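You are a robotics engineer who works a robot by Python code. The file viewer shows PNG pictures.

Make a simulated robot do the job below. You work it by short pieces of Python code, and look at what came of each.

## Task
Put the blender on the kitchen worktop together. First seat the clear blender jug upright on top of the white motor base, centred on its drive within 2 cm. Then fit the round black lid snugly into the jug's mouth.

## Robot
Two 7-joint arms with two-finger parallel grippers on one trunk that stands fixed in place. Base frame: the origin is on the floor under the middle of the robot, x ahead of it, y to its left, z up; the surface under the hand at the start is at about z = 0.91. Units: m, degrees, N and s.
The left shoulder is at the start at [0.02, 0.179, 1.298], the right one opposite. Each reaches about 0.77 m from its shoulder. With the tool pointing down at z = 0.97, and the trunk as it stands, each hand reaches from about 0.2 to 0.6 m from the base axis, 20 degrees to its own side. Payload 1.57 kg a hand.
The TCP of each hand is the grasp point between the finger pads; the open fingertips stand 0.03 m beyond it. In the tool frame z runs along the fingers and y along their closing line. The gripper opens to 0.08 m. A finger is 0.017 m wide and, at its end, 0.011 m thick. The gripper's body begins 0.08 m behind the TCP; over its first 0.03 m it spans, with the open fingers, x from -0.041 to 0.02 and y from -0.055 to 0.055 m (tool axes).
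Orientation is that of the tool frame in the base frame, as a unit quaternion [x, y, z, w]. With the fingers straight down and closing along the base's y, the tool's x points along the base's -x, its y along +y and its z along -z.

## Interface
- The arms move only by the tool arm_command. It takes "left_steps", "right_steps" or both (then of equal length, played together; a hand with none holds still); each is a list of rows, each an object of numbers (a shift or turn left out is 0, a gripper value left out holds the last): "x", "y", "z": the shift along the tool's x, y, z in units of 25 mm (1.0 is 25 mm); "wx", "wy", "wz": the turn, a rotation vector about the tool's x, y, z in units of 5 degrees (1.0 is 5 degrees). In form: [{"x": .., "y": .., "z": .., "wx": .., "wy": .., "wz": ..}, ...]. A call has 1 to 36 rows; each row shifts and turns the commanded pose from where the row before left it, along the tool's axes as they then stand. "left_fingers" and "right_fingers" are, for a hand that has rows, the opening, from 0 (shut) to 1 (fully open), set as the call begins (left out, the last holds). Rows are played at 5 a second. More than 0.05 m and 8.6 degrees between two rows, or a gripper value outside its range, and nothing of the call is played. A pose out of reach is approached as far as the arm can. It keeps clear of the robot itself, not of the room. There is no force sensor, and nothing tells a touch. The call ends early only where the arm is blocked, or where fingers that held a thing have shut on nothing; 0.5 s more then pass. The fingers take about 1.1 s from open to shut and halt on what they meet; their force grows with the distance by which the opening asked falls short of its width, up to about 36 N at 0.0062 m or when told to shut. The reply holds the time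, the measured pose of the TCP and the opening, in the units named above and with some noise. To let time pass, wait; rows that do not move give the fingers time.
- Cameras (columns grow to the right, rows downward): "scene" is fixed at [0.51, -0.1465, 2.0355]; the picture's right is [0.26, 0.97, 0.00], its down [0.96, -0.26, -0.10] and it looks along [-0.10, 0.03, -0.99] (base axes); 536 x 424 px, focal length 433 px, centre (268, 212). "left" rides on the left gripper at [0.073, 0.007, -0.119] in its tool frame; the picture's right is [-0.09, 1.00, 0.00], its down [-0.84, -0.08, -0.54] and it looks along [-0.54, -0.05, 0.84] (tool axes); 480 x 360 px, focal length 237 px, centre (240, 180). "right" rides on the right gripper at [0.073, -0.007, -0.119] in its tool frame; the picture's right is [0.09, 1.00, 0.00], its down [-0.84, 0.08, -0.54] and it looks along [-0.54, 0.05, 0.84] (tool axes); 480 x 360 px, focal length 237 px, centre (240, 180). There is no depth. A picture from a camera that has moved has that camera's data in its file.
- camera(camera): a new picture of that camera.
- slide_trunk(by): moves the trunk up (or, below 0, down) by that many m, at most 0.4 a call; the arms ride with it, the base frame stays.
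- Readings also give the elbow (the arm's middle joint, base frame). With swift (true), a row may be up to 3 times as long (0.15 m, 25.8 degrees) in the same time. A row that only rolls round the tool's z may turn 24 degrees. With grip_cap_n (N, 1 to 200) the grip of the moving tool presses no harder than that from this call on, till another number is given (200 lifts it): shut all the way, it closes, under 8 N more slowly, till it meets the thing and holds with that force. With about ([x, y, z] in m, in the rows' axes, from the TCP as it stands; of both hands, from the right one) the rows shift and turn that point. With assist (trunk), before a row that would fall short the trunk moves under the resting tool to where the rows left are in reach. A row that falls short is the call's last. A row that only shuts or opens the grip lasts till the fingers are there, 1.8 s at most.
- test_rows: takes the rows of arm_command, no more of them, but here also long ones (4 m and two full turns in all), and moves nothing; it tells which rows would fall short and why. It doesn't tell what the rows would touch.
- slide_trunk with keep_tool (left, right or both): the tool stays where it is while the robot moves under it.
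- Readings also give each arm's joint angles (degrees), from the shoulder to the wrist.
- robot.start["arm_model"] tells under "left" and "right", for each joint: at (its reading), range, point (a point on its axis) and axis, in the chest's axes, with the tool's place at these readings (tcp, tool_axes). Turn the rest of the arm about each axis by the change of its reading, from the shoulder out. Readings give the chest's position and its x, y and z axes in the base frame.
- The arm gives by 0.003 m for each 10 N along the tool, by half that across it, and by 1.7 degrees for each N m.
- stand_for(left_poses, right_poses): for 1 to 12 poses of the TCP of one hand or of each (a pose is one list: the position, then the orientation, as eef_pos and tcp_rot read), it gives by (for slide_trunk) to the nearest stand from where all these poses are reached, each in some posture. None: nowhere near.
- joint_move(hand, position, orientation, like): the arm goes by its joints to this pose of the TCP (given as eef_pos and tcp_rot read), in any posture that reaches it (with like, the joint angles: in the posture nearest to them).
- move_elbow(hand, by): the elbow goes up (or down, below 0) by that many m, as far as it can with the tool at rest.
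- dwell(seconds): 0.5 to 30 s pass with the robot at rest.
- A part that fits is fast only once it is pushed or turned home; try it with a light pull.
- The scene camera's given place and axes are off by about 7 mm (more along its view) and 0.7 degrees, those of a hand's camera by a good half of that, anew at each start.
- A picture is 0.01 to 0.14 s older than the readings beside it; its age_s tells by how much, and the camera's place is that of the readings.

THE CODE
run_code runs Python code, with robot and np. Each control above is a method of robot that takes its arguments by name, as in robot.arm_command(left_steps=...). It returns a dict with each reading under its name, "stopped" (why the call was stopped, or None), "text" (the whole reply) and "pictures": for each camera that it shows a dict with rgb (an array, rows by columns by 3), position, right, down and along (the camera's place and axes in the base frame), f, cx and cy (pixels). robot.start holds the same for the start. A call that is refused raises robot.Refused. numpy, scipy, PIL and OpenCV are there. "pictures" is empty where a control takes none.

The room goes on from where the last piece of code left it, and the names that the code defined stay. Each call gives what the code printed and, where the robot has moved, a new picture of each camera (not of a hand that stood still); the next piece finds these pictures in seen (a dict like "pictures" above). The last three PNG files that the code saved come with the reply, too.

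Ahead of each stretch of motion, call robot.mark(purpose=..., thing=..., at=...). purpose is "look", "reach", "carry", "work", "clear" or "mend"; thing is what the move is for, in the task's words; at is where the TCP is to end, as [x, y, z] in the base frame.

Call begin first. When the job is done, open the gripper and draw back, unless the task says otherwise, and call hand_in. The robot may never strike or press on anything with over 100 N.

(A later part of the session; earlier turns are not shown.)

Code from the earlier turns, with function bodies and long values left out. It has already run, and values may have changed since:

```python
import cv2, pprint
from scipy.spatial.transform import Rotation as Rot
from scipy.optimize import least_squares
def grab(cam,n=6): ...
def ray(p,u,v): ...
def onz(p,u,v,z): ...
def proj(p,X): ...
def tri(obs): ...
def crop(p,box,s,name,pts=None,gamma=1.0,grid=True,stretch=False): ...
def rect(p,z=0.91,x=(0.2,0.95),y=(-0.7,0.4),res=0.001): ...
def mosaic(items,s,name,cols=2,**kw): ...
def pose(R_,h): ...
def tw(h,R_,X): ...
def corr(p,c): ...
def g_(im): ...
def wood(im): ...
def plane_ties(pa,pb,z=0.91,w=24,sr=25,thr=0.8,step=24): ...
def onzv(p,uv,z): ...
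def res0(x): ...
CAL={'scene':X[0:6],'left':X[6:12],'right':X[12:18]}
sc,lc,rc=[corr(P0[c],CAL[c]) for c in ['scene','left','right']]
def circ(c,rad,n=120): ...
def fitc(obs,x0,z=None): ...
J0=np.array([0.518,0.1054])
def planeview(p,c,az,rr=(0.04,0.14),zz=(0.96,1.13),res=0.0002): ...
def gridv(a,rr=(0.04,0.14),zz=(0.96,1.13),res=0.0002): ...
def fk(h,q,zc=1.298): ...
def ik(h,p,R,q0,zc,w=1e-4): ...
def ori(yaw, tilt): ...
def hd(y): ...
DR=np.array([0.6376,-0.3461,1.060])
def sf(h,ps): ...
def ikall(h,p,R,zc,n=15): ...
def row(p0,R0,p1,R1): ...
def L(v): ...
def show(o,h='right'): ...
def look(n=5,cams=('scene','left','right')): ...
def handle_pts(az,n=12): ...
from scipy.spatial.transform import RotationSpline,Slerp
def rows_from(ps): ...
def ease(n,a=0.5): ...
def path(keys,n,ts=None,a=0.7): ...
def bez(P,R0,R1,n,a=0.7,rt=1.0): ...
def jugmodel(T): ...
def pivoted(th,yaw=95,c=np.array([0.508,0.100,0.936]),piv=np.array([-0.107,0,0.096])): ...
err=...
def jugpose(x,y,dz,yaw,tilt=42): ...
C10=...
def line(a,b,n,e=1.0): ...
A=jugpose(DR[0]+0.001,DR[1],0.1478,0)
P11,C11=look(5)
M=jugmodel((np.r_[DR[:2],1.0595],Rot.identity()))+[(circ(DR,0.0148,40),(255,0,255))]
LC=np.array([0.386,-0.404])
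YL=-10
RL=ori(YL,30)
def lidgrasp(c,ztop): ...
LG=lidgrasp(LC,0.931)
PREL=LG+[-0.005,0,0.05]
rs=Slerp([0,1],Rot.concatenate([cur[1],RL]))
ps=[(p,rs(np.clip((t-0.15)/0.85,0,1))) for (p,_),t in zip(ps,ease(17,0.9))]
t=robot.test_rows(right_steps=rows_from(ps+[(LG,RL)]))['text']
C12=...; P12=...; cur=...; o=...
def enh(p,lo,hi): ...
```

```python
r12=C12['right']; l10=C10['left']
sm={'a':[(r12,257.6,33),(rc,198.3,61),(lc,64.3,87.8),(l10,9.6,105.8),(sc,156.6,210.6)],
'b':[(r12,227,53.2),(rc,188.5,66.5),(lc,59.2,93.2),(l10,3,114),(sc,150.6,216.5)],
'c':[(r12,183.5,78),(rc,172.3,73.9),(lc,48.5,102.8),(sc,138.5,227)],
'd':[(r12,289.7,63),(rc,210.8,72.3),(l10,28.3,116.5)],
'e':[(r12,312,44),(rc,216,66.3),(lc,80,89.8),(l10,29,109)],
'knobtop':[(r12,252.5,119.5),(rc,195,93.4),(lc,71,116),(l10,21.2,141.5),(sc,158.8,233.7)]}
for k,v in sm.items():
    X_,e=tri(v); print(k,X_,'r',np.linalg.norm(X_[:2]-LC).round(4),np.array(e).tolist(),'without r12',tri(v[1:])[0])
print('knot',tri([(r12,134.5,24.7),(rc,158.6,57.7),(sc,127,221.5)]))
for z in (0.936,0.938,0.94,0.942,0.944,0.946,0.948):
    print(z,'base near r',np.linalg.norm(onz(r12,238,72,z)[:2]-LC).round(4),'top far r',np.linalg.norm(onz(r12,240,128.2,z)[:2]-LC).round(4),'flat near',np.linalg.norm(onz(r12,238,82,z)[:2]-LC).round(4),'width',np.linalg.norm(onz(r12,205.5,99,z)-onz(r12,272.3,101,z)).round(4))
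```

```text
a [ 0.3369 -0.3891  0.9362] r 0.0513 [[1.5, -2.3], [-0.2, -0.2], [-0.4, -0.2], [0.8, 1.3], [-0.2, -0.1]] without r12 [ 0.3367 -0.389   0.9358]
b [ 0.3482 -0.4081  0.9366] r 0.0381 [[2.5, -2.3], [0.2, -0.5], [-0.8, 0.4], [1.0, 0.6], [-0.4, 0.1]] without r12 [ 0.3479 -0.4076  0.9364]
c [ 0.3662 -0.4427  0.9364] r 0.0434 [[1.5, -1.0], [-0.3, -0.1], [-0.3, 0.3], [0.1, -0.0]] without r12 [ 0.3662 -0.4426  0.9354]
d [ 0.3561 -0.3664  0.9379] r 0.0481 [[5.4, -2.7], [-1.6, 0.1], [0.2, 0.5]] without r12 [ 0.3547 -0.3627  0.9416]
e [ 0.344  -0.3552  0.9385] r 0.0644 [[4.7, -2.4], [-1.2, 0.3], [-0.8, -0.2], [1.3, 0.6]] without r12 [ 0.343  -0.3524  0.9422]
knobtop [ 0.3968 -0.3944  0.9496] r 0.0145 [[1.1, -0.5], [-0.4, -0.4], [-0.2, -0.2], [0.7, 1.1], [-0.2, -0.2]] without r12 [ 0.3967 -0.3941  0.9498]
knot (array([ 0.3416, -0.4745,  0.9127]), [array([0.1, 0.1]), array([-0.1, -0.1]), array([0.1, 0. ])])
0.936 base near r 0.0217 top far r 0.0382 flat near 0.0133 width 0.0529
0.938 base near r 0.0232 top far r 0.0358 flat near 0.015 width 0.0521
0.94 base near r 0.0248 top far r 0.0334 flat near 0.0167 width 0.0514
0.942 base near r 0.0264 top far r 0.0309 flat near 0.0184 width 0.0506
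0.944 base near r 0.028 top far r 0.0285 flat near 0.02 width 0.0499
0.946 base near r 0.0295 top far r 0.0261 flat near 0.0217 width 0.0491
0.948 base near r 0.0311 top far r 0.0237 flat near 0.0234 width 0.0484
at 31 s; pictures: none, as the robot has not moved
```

```python
LC=np.array([0.386,-0.4047])
LG=np.r_[LC,0.9395]-0.0012*hd(YL)-RL.apply([0.0085,0,0.03])
robot.mark(purpose='reach',thing='round black lid',at=L(LG))
ps=line(cur,(LG,RL),6)
o=robot.arm_command(right_steps=rows_from(ps),right_fingers=0.78); show(o); cur=ps[-1]; err(o)
P13,C13=look(8); o13=o
ML=[(circ([*LC,0.931],0.073),(255,0,0)),(circ([*LC,0.948],0.0238,60),(0,255,0)),(circ([*LC,0.939],0.0245,60),(0,255,255))]
crop(C13['right'],(110,30,360,210),6,'a.png',ML,gamma=0.55)
crop(C13['left'],(0,80,90,190),9,'b.png',ML,gamma=0.55)
```

```text
t 32.9 stopped None pos [0.3765, -0.4045, 0.9708] rot [0.085, 0.962, -0.024, 0.259] open 0.0629 q [70.6, 96.4, -71.3, 120.7, 72.8, -64.1, 39.2] elbow [0.0157, -0.4739, 1.1569] chest [0.0001, -0.0002, 1.1474]
cmd [ 0.3773 -0.4032  0.9697] dp mm [-0.8 -1.3  1.1] drot [ 0.17 -0.15  0.05]
at 33 s; pictures: scene, right, a.png, b.png
```

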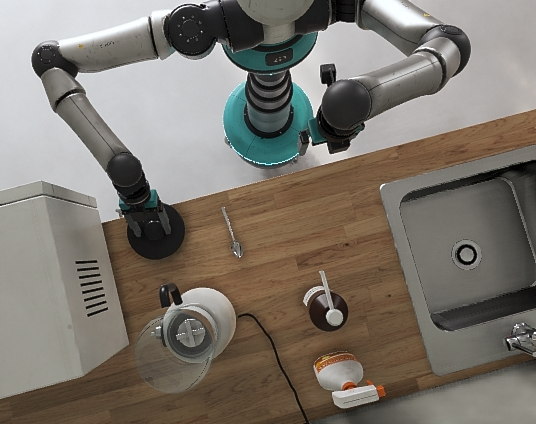

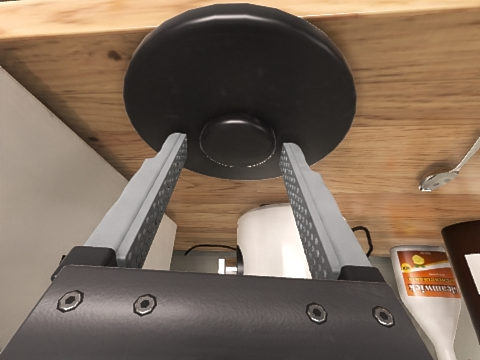

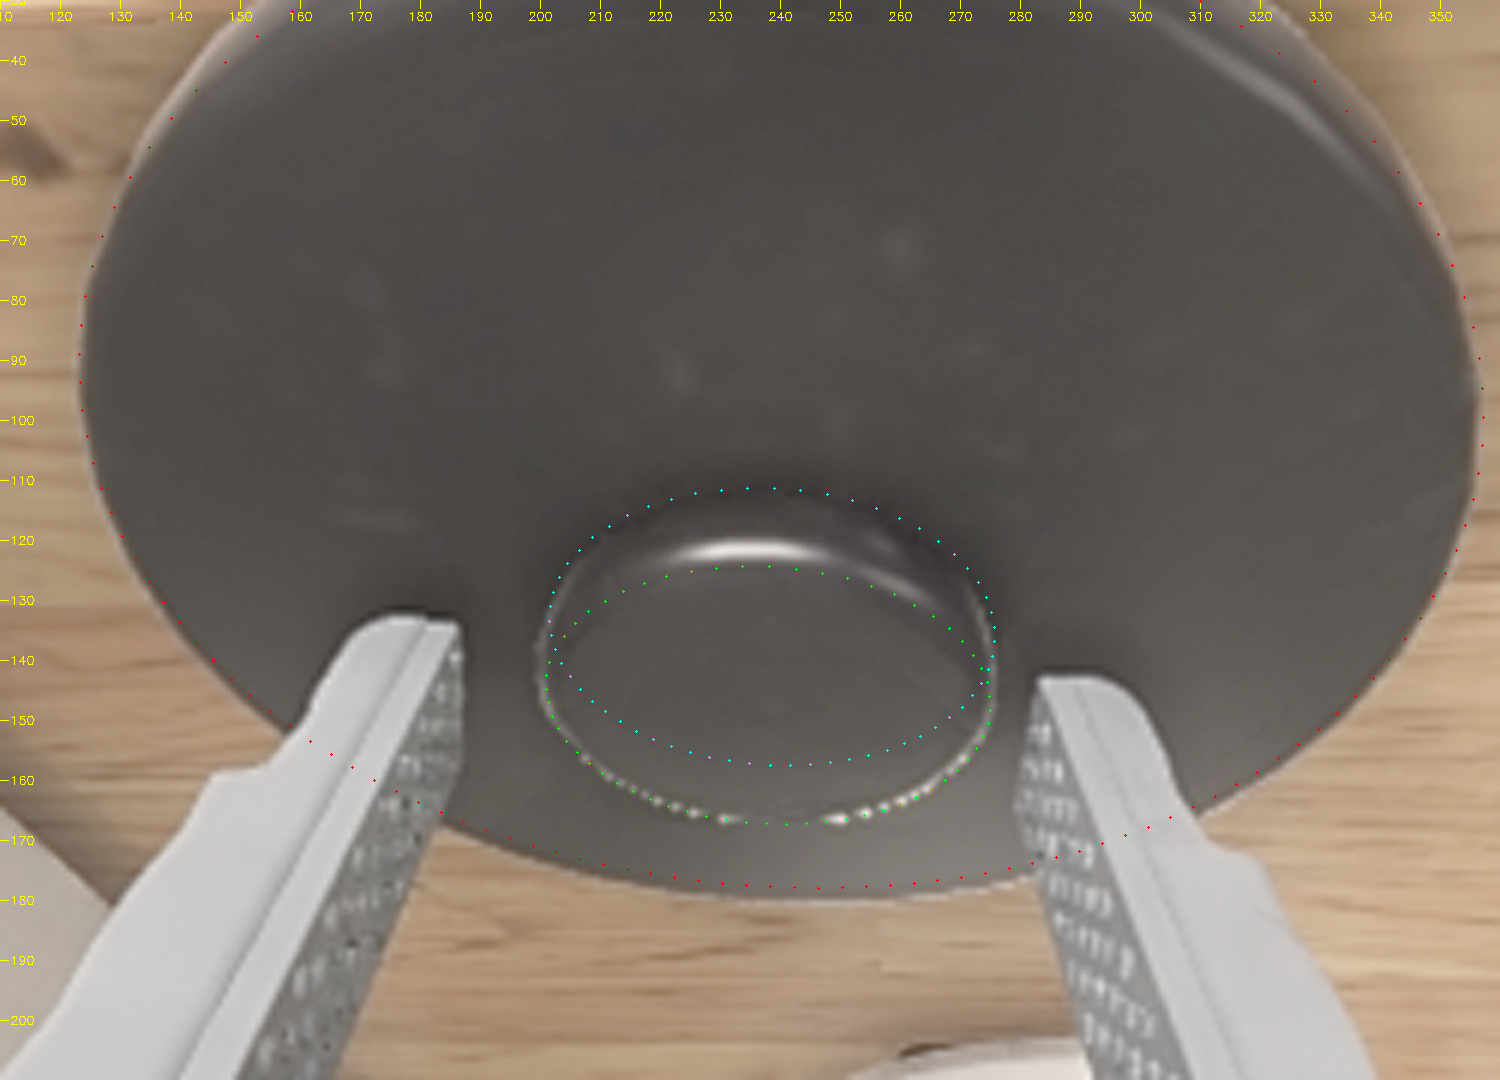

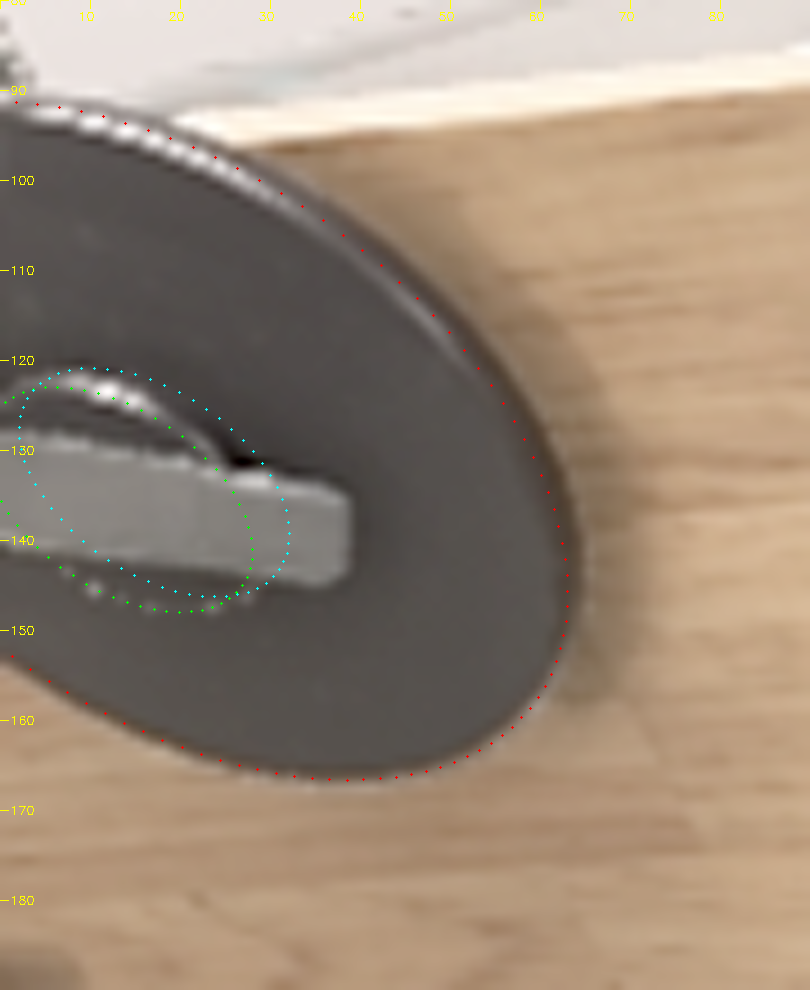

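```python
o=robot.arm_command(right_steps=[{}],right_fingers=0); show(o); err(o)
P14,C14=look(5); o14=o
if 0.044<o['right_opening']<0.053:
    robot.mark(purpose='carry',thing='round black lid',at=L(np.r_[DR[:2]-LC,1.265-0.925]+LG))
    o=robot.slide_trunk(by=0.25); show(o); cur=(cur[0]+[0,0,0.25],cur[1]); err(o)
    P15,C15=look(6); o15=o
    mosaic([(C['right'],(110,0,370,200)) for C in (C13,C14,C15)],3,'a.png',gamma=0.6)
```

```text
t 33.9 stopped None pos [0.3765, -0.4044, 0.9706] rot [0.084, 0.962, -0.023, 0.258] open 0.0506 q [70.5, 96.2, -71.1, 120.5, 73.1, -64.5, 39.0] elbow [0.0198, -0.4739, 1.1607] chest [0.0001, -0.0002, 1.1474]
cmd [ 0.3773 -0.4032  0.9697] dp mm [-0.8 -1.2  0.9] drot [ 0.04 -0.03 -0.03]
t 37.5 stopped None pos [0.3788, -0.4046, 1.2183] rot [0.084, 0.962, -0.023, 0.257] open 0.0506 q [74.4, 96.0, -74.8, 120.5, 72.9, -64.9, 39.0] elbow [0.02, -0.4716, 1.4093] chest [-0.0002, 0.0009, 1.3979]
cmd [ 0.3773 -0.4032  1.2197] dp mm [ 1.5 -1.4 -1.4] drot [ 0.05  0.08 -0.03]
at 38 s; pictures: scene, right, left, a.png
```

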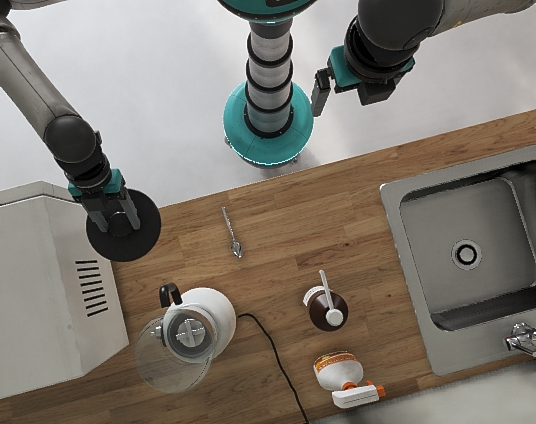

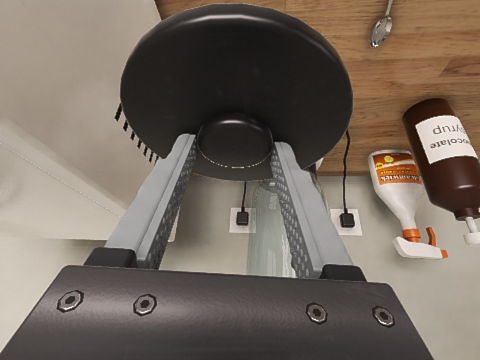

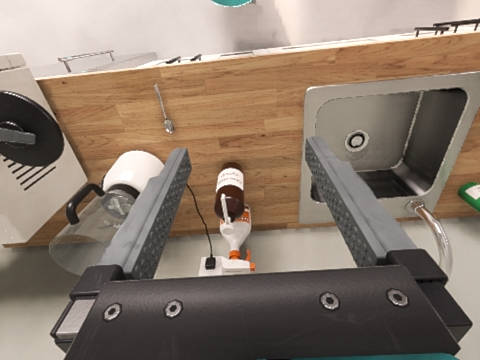

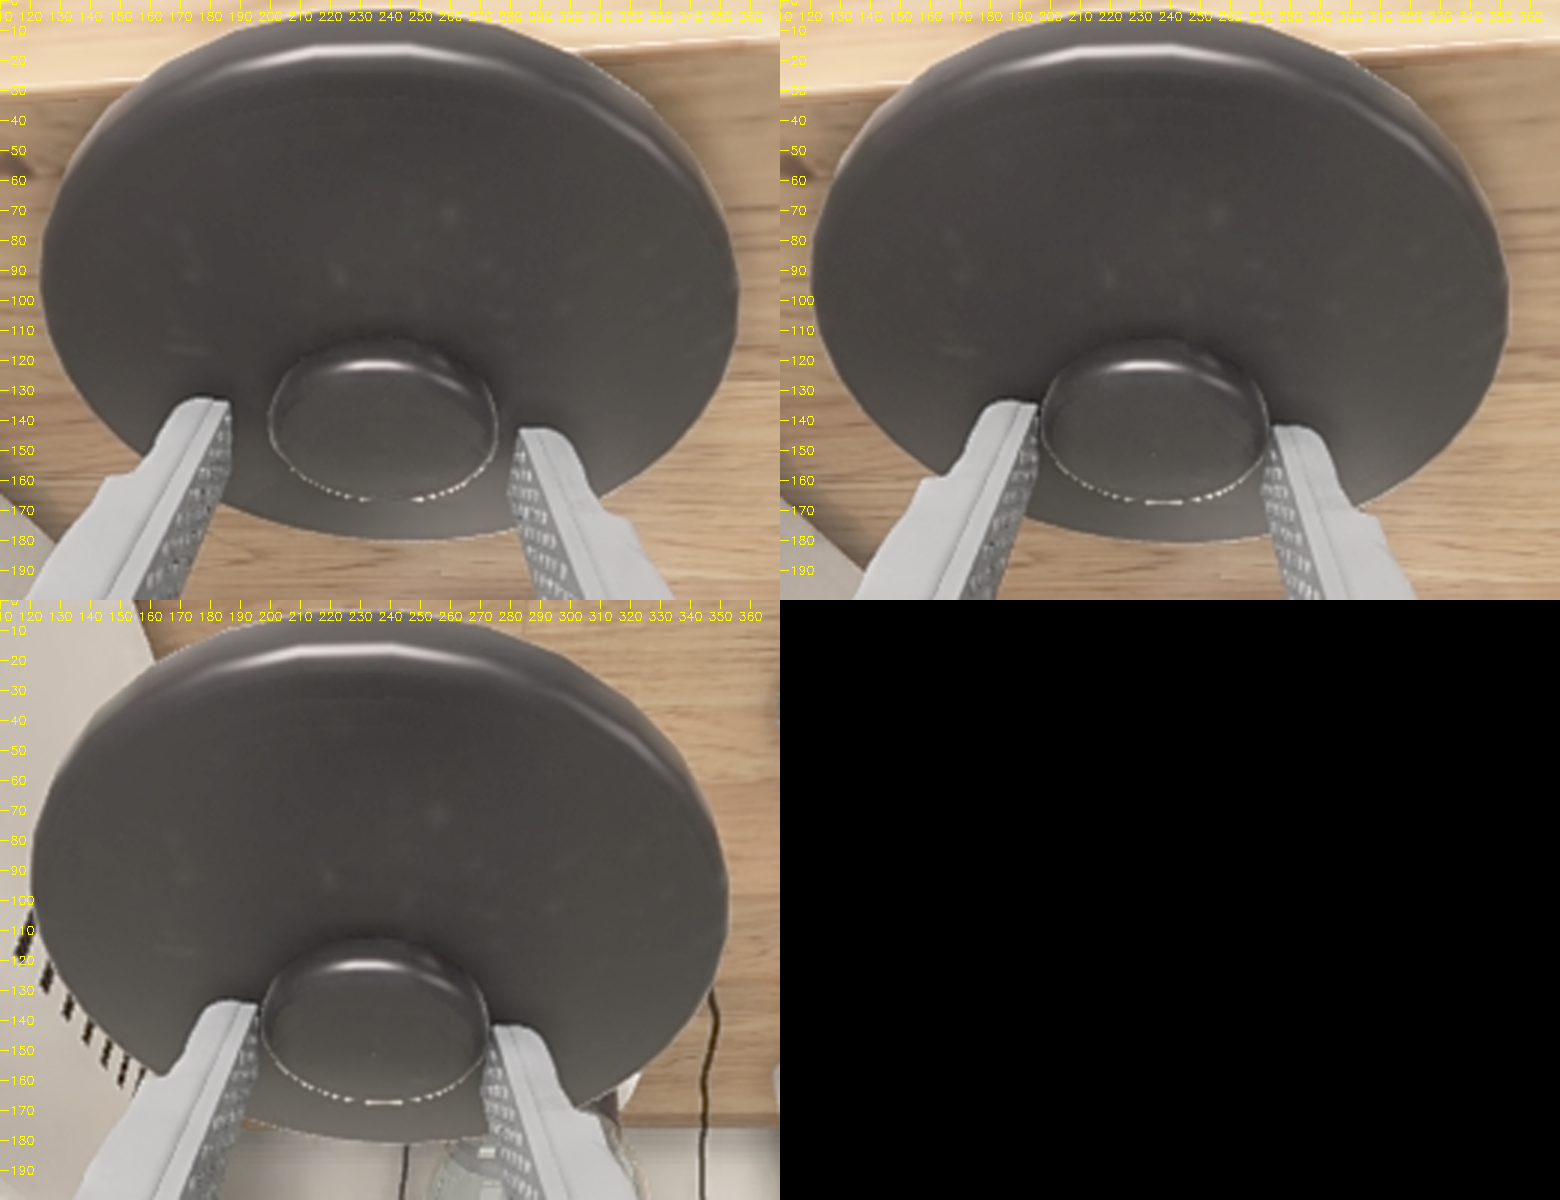

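```python
def lidpose(x,y,zb): return (LG+[x-LC[0],y-LC[1],zb-0.9107],RL)
A=lidpose(0.6372,-0.3455,1.265+0.012)
ps=bez([cur[0],cur[0]+[0.01,0.003,0.15],A[0]+[-0.16,-0.037,0.075],A[0]+[-0.02,-0.005,0.035],A[0]],RL,RL,18,a=0.95)
for p,R in ps:
    c=p-LG+[*LC,0.9107]; print('gap',(np.linalg.norm(c[:2]-DR[:2])-0.143).round(3),'above',(c[2]-1.265).round(3),end=' | ')
t=robot.test_rows(right_steps=rows_from(ps+[lidpose(0.6372,-0.3455,1.24)]))['text'];print(t)
if t.startswith('every'):
    o=robot.arm_command(right_steps=rows_from(ps)); show(o); cur=ps[-1]; err(o)
    P16,C16=look(8); o16=o
    def lidmodel(c): 
        c=np.array(c)
        return [(circ(c+[0,0,0.0203],0.073),(255,255,0)),(circ(c+[0,0,0.0373],0.0238,60),(0,255,0))]
    ML=lidmodel([0.6372,-0.3461,1.277])
    mosaic([(C15['scene'],(115,295,225,410),M),(C16['scene'],(115,295,225,410),ML+M[:1])],8,'a.png',gamma=0.7)
    mosaic([(C15['left'],(25,190,135,300),M),(C16['left'],(25,190,135,300),ML+M[:1])],8,'b.png',gamma=0.7)
```

```text
gap 0.115 above -0.104 | gap 0.115 above -0.098 | gap 0.113 above -0.082 | gap 0.109 above -0.061 | gap 0.103 above -0.037 | gap 0.092 above -0.012 | gap 0.076 above 0.011 | gap 0.055 above 0.029 | gap 0.03 above 0.042 | gap 0.002 above 0.05 | gap -0.028 above 0.052 | gap -0.056 above 0.05 | gap -0.083 above 0.045 | gap -0.104 above 0.038 | gap -0.121 above 0.03 | gap -0.132 above 0.023 | gap -0.139 above 0.017 | gap -0.142 above 0.014 | gap -0.142 above 0.012 | every row is in reach
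t 41.6 stopped None pos [0.6285, -0.3457, 1.3359] rot [0.084, 0.962, -0.023, 0.258] open 0.0506 q [94.6, 35.0, -65.3, 43.4, 64.0, -82.5, 14.7] elbow [0.2726, -0.3245, 1.4289] chest [-0.0012, -0.0002, 1.3964]
cmd [ 0.6285 -0.344   1.336 ] dp mm [ 0.  -1.7 -0.1] drot [ 0.04 -0.03 -0.03]
at 42 s; pictures: scene, right, a.png, b.png
```

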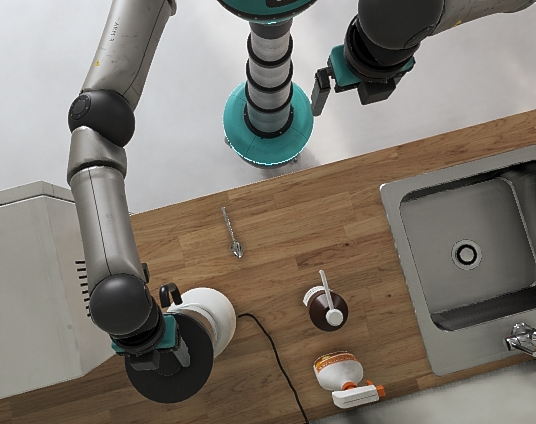

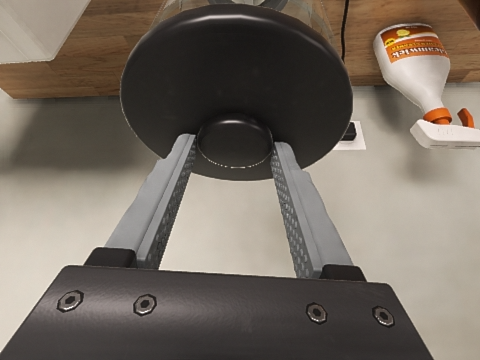

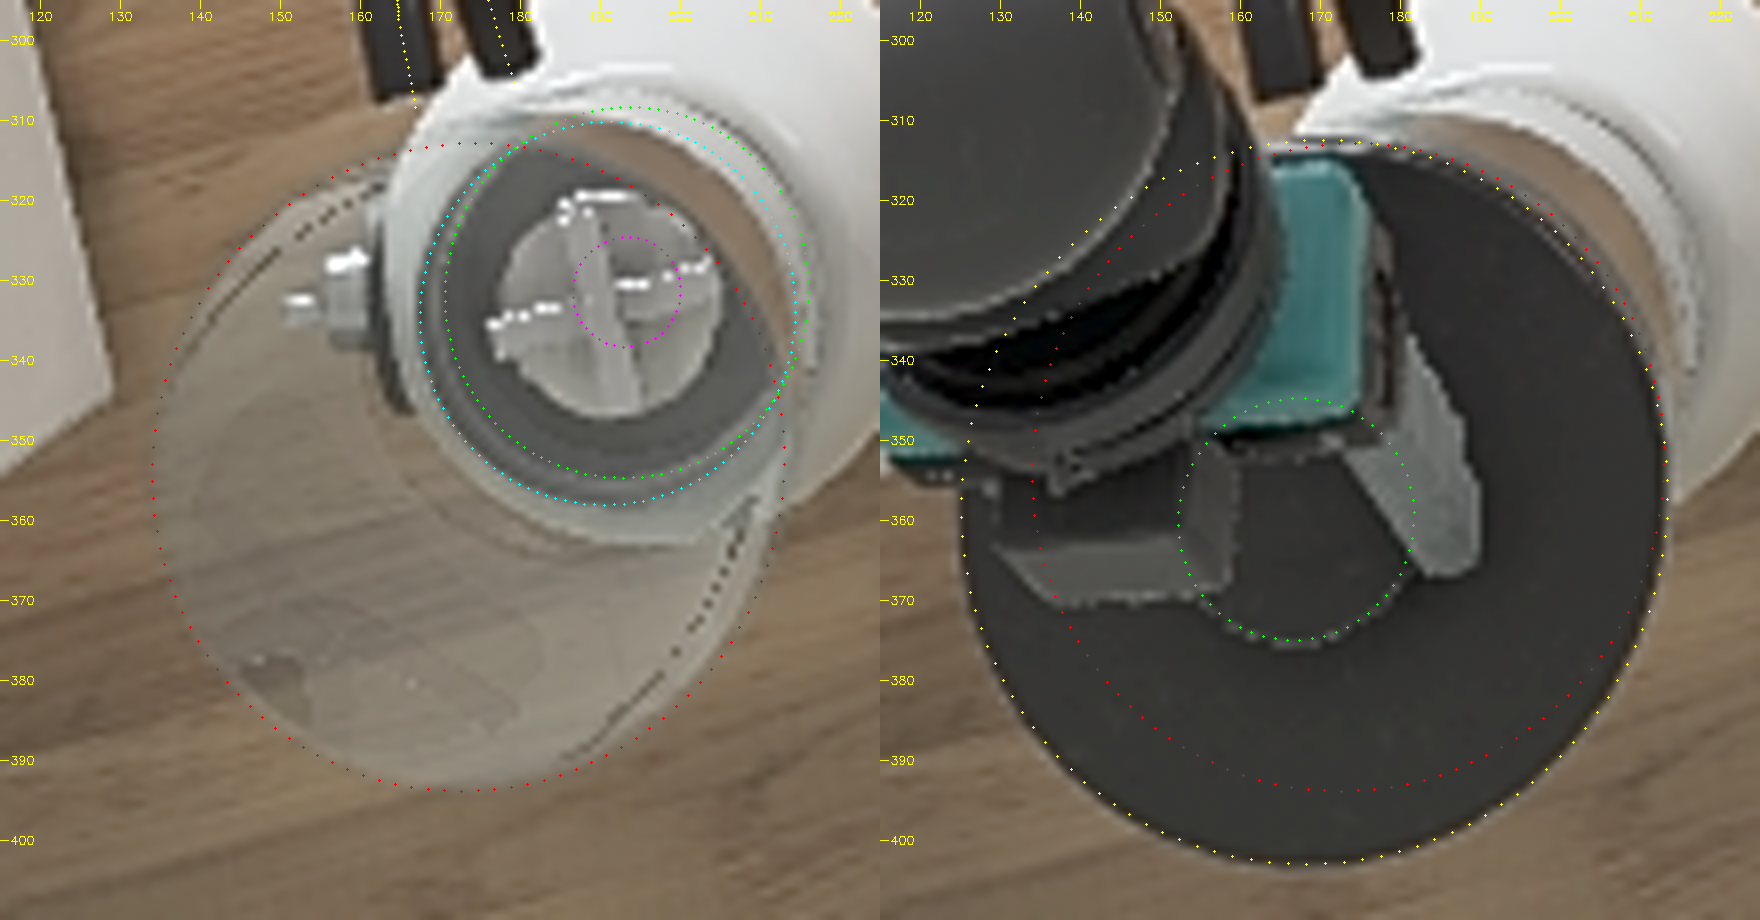

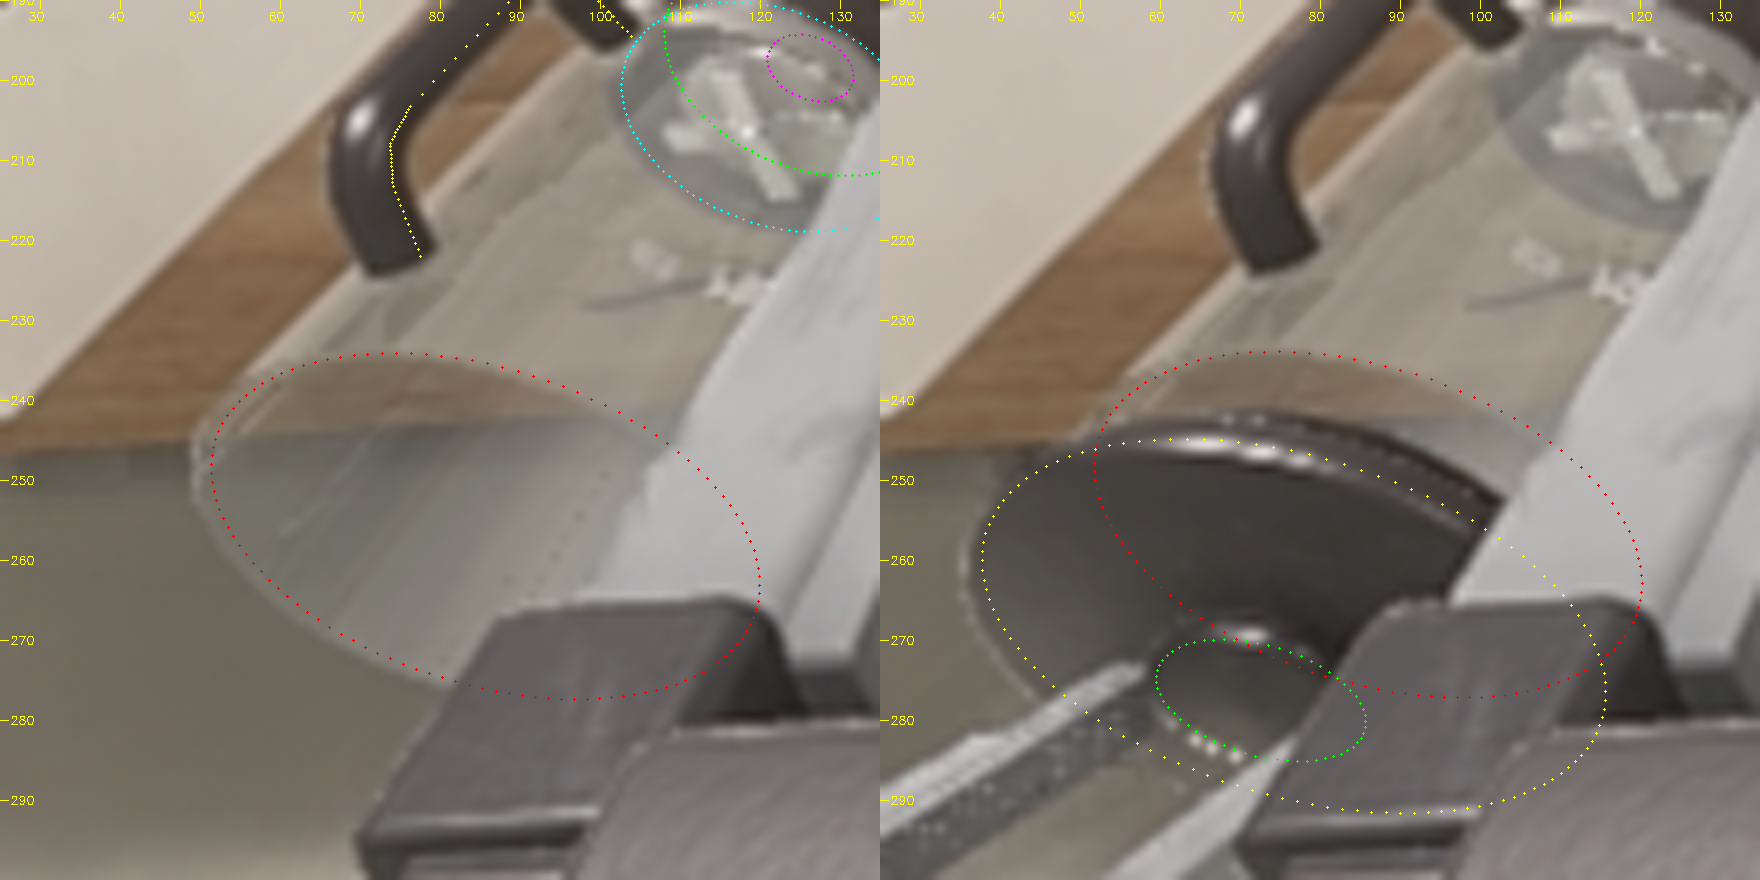

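```python
from scipy.ndimage import map_coordinates,gaussian_filter1d
def edgefit(p,c,rad,angs,w=0.004):
    g=p['rgb'].astype(float); rr=np.linspace(rad-w,rad+w,81); E=[]
    for a in angs:
        prof=0
        for da in (-2,-1,0,1,2):
            uv=proj(p,np.array(c)+np.outer(rr,hd(a+da)))-0.5
            prof=prof+np.stack([map_coordinates(g[...,k],[uv[:,1],uv[:,0]],order=3) for k in range(3)],1)/5
        d=np.linalg.norm(gaussian_filter1d(prof,4,axis=0,order=1),axis=1); i=d.argmax(); E.append(np.array(c)+rr[i]*hd(a))
    E=np.array(E)[:,:2]
    f=least_squares(lambda x:np.linalg.norm(E-x[:2],axis=1)-x[2],[c[0],c[1],rad],loss='soft_l1',f_scale=0.0003)
    return f.x.round(4),(f.fun*1000).round(1)
print('rim',*edgefit(C15['scene'],[0.6376,-0.3461,1.265],0.0683,np.arange(0,360,15)))
print('rim at start',*edgefit(sc,[*J0,1.1163],0.0683,np.arange(0,360,15)))
print('blade disc',*edgefit(C15['scene'],[0.6376,-0.3461,1.0595+0.024],0.029,np.arange(0,360,15)))
print('lid',*edgefit(C16['scene'],[0.6372,-0.3461,1.277+0.0195],0.073,np.arange(-100,150,12)))
print('lid at start',*edgefit(sc,[*LC,0.9107+0.0195],0.073,np.arange(0,360,15)))
r15=C13['right']
for z in (0.920,0.922,0.924,0.926): print(z,np.linalg.norm(onz(r15,235,3,z)[:2]-LC).round(4))
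Jw=[(circ([*DR[:2],z],0.0615+(z-1.142)/(1.265-1.142)*0.0068,200),(255,0,0)) for z in (1.2,1.22,1.24,1.265)]
crop(C16['right'],(110,0,370,120),6,'a.png',Jw+ML,gamma=0.7)
```

```text
rim [ 0.6376 -0.3451  0.0674] [ 0.2 -1.2 -1.6 -1.7 -1.5  0.1  2.   2.5  0.8 -1.7  0.8 -2.5  0.2 -0.7  0.5 -1.7 -0.8  1.7 -0.6  2.4 -1.   0.7  1.1  0.2]
rim at start [0.5185 0.1039 0.0676] [-0.1  0.   0.  -0.2  0.   1.2 -0.2 -0.1  3.2  0.6 -0.2 -0.6  4.3 -0.2 -0.5 -0.3  0.3  0.2 -4.   1.1  1.   1.4 -2.1 -2.3]
blade disc [ 0.6366 -0.346   0.0295] [ 0.4  0.1  0.1 -0.3 -1.   0.   0.3 -0.2 -0.  -0.1  0.1  0.2  1.3 -2.7 -0.6  0.4  0.2 -0.4  2.9 -0.2 -0.7 -0.4  0.5  0.1]
lid [ 0.6371 -0.3467  0.0738] [-0.7 -0.2 -0.1  0.   0.1  0.2  0.3  0.2  0.1  0.1 -0.2 -0.2 -0.2 -0.3 -0.4 -0.1  0.5  0.1  0.4  0.1 -0.1]
lid at start [ 0.3864 -0.4036  0.0735] [-0.7 -0.8  0.2 -0.   0.6  0.2  0.1  0.5 -0.3  1.6 -0.6 -1.6 -1.4 -0.5  0.2  1.4  0.1  0.3  0.2  0.   0.  -0.3 -0.3  0.1]
0.92 0.0706
0.922 0.0716
0.924 0.0725
0.926 0.0735
at 42 s; pictures: a.png
```

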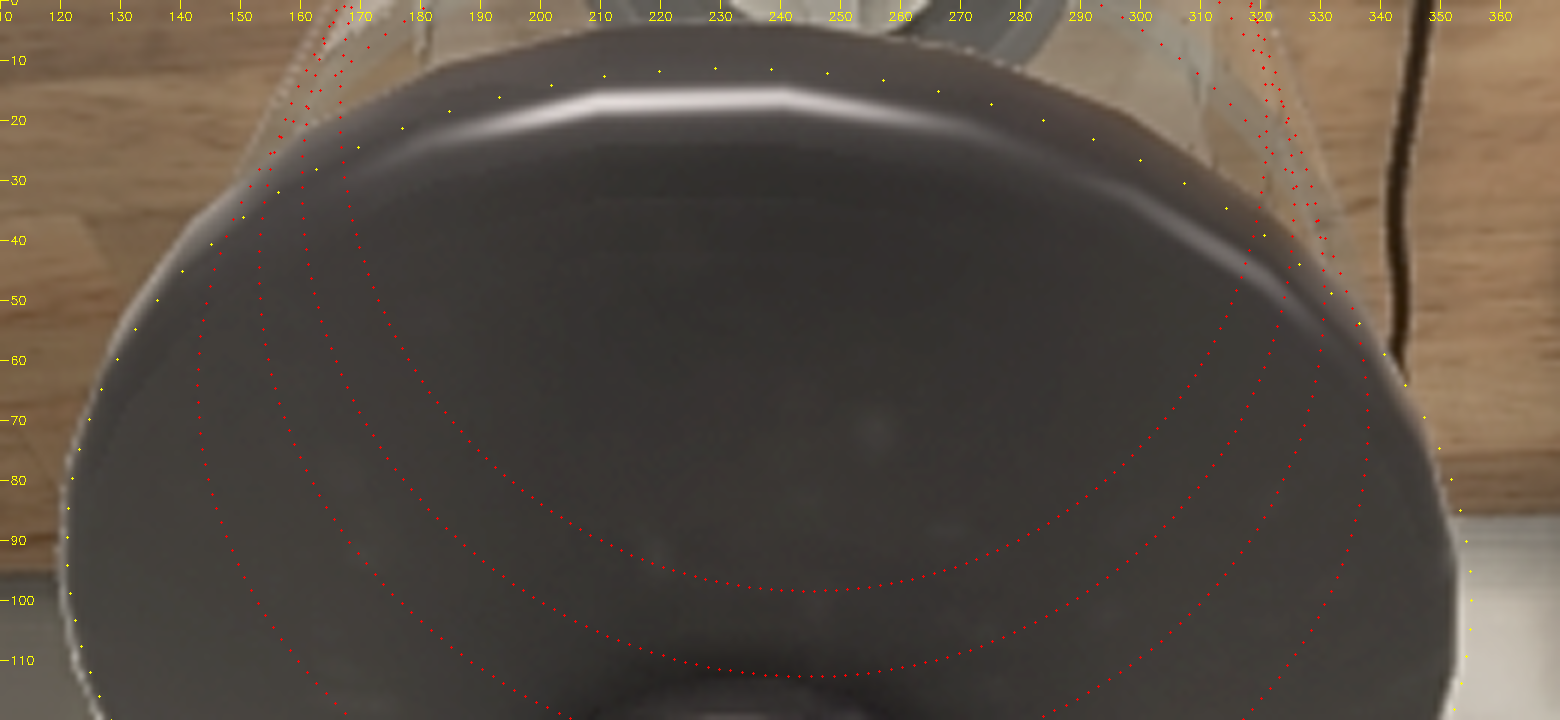

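```python
XY=(0.6372,-0.3446)
A=lidpose(*XY,1.250)
robot.mark(purpose='carry',thing='round black lid',at=L(A[0]))
ps=bez([cur[0],lidpose(*XY,1.268)[0],lidpose(*XY,1.259)[0],A[0]],RL,RL,8,a=0.6)
o=robot.arm_command(right_steps=rows_from(ps)); show(o); cur=ps[-1]; err(o)
P17,C17=look(6); o17=o
ML=lidmodel([0.6372,-0.3459,1.250])
mosaic([(C17['scene'],(115,295,225,410),ML+M[:1]),(C17['left'],(25,190,135,300),ML+M[:1])],8,'a.png',gamma=0.7)
crop(C17['right'],(100,0,380,200),5,'b.png',gamma=0.7)
```

```text
t 43.5 stopped None pos [0.6285, -0.344, 1.3121] rot [0.083, 0.962, -0.024, 0.259] open 0.0506 q [91.0, 37.0, -64.9, 47.8, 63.5, -80.7, 17.1] elbow [0.267, -0.3341, 1.4117] chest [-0.0016, -0.0001, 1.3965]
cmd [ 0.6285 -0.3431  1.309 ] dp mm [ 0.  -0.9  3.1] drot [ 0.11 -0.15 -0.17]
at 44 s; pictures: scene, right, a.png, b.png
```

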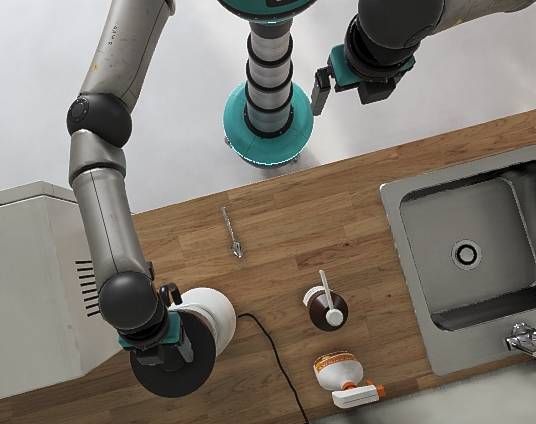

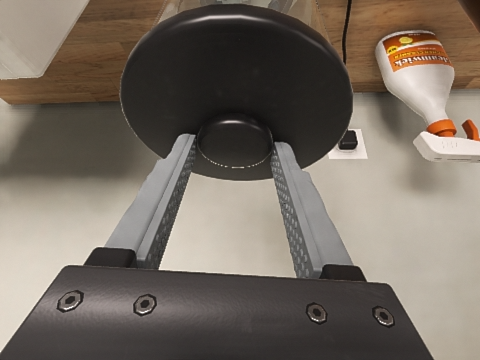

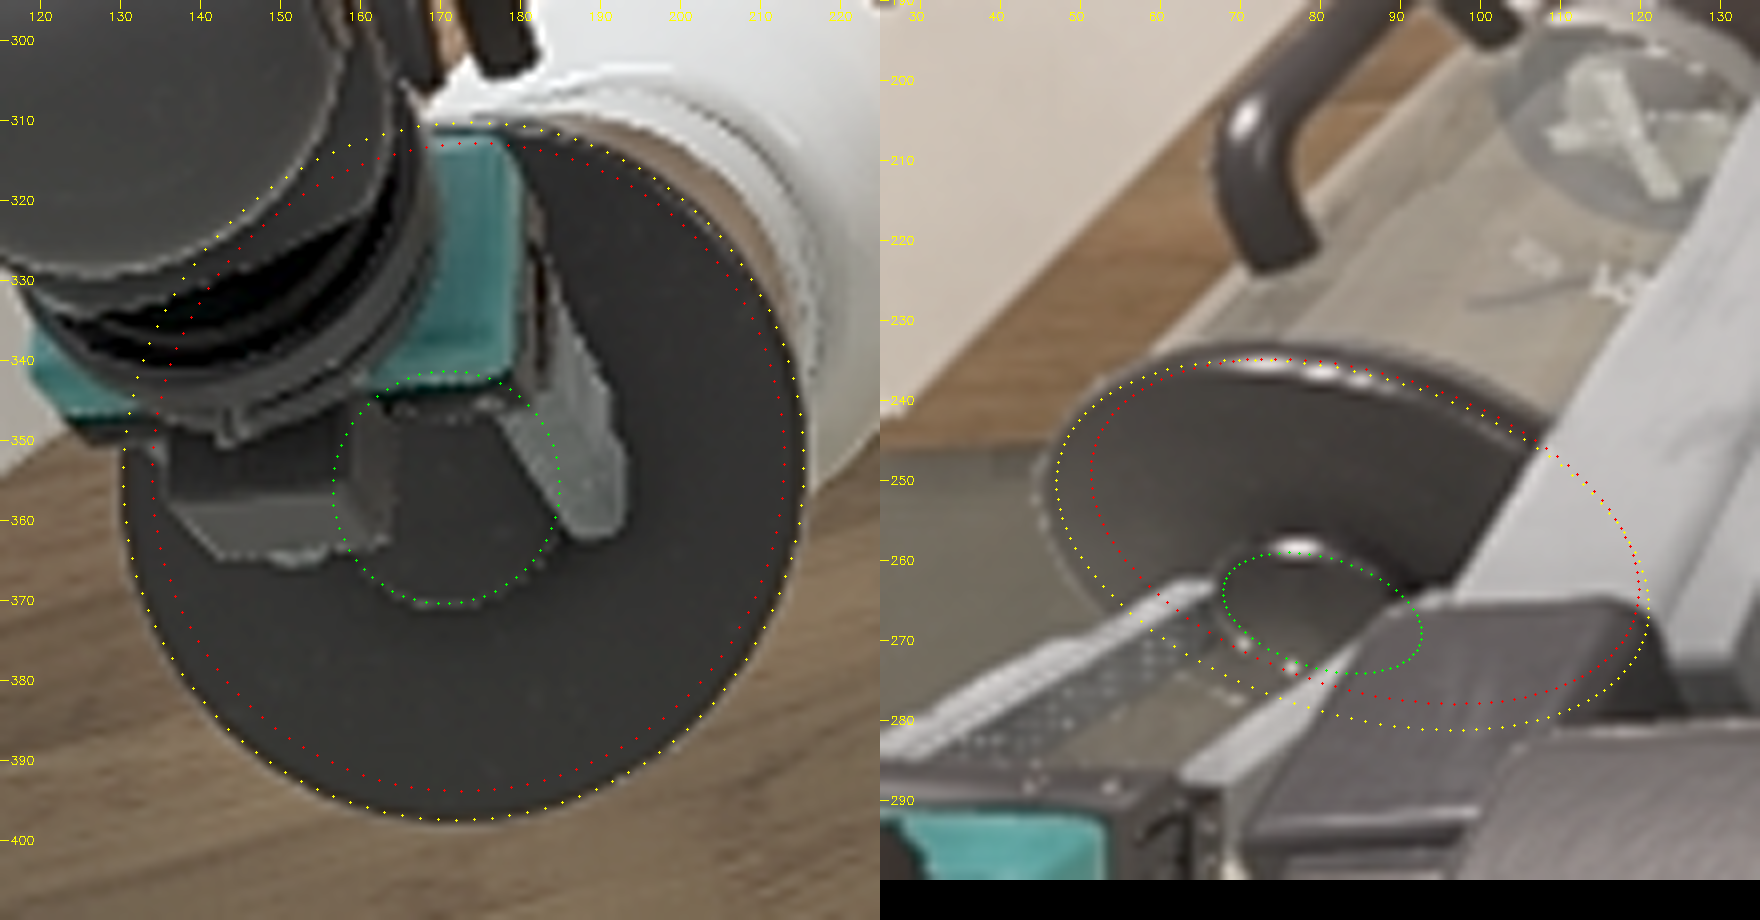

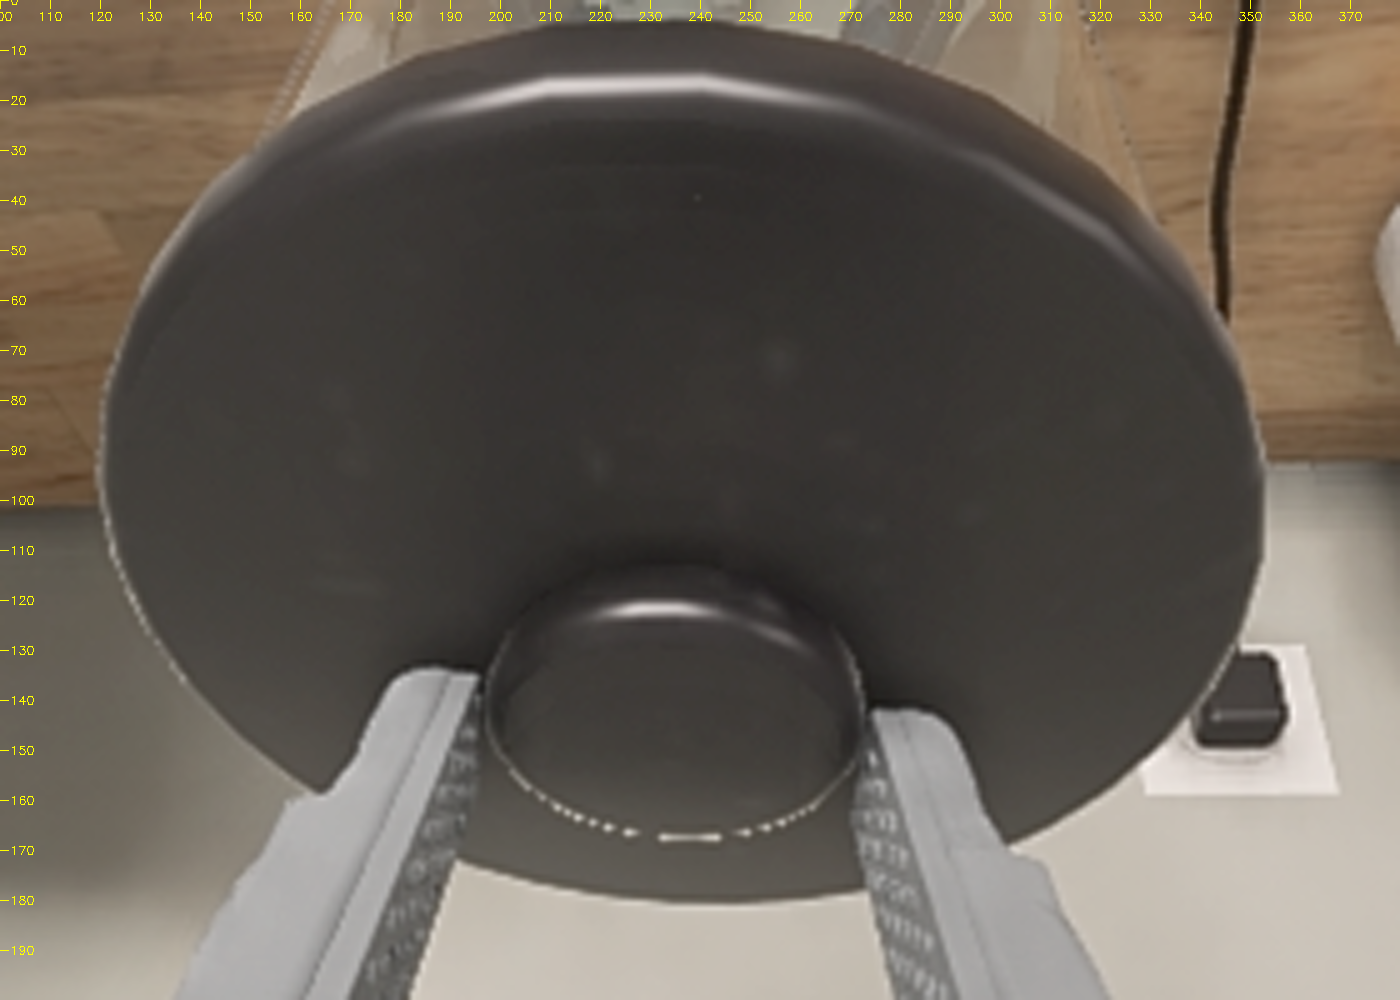

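```python
A=(lidpose(*XY,1.2435)[0]+0.0017*hd(YL),RL)
robot.mark(purpose='work',thing='round black lid',at=L(A[0]))
ps=line(cur,A,4)
o=robot.arm_command(right_steps=rows_from(ps)+[{}]); show(o); cur=ps[-1]; err(o)
P18,C18=look(6); o18=o
for P in (P16,P17,P18): print(P['right']['position'])
mosaic([(C17['left'],(25,190,135,300)),(C18['left'],(25,190,135,300))],8,'a.png',gamma=0.7)
crop(C18['right'],(100,0,380,200),5,'b.png',gamma=0.7)
def shift(pa,pb,box):
    x0,y0,x1,y1=box
    a,b=[cv2.cvtColor(p['rgb'],cv2.COLOR_RGB2GRAY).astype(np.float32) for p in (pa,pb)]
    W=np.array([[1,0,x0],[0,1,y0]],np.float32)
    cc,W=cv2.findTransformECC(a[y0:y1,x0:x1],b,W,cv2.MOTION_TRANSLATION,(3,100,1e-6),None,3)
    return (W[:,2]-[x0,y0]).round(2),round(cc,3)
print('left cam: lid',shift(C17['left'],C18['left'],(60,250,90,266)),'handle',shift(C17['left'],C18['left'],(62,190,95,226)))
print('right cam: bottle',shift(C17['right'],C18['right'],(385,30,450,80)),'knob',shift(C17['right'],C18['right'],(205,110,265,172)))
```

```text
t 44.6 stopped None pos [0.6285, -0.344, 1.312] rot [0.083, 0.961, -0.023, 0.262] open 0.0506 q [90.7, 37.2, -64.7, 48.1, 63.3, -80.2, 17.3] elbow [0.2662, -0.3354, 1.4122] chest [-0.0018, 0.0005, 1.3958]
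cmd [ 0.6302 -0.3434  1.3025] dp mm [-1.7 -0.6  9.5] drot [-0.02 -0.5  -0.12]
[ 0.5066 -0.3302  1.4034]
[ 0.5063 -0.3302  1.3796]
[ 0.5062 -0.3297  1.3771]
left cam: lid (array([0.11, 0.07]), 0.99) handle (array([0.24, 0.31]), 0.996)
right cam: bottle (array([ 0.84, -1.69]), 0.995) knob (array([0.12, 0.17]), 0.983)
at 45 s; pictures: scene, a.png, b.png
```

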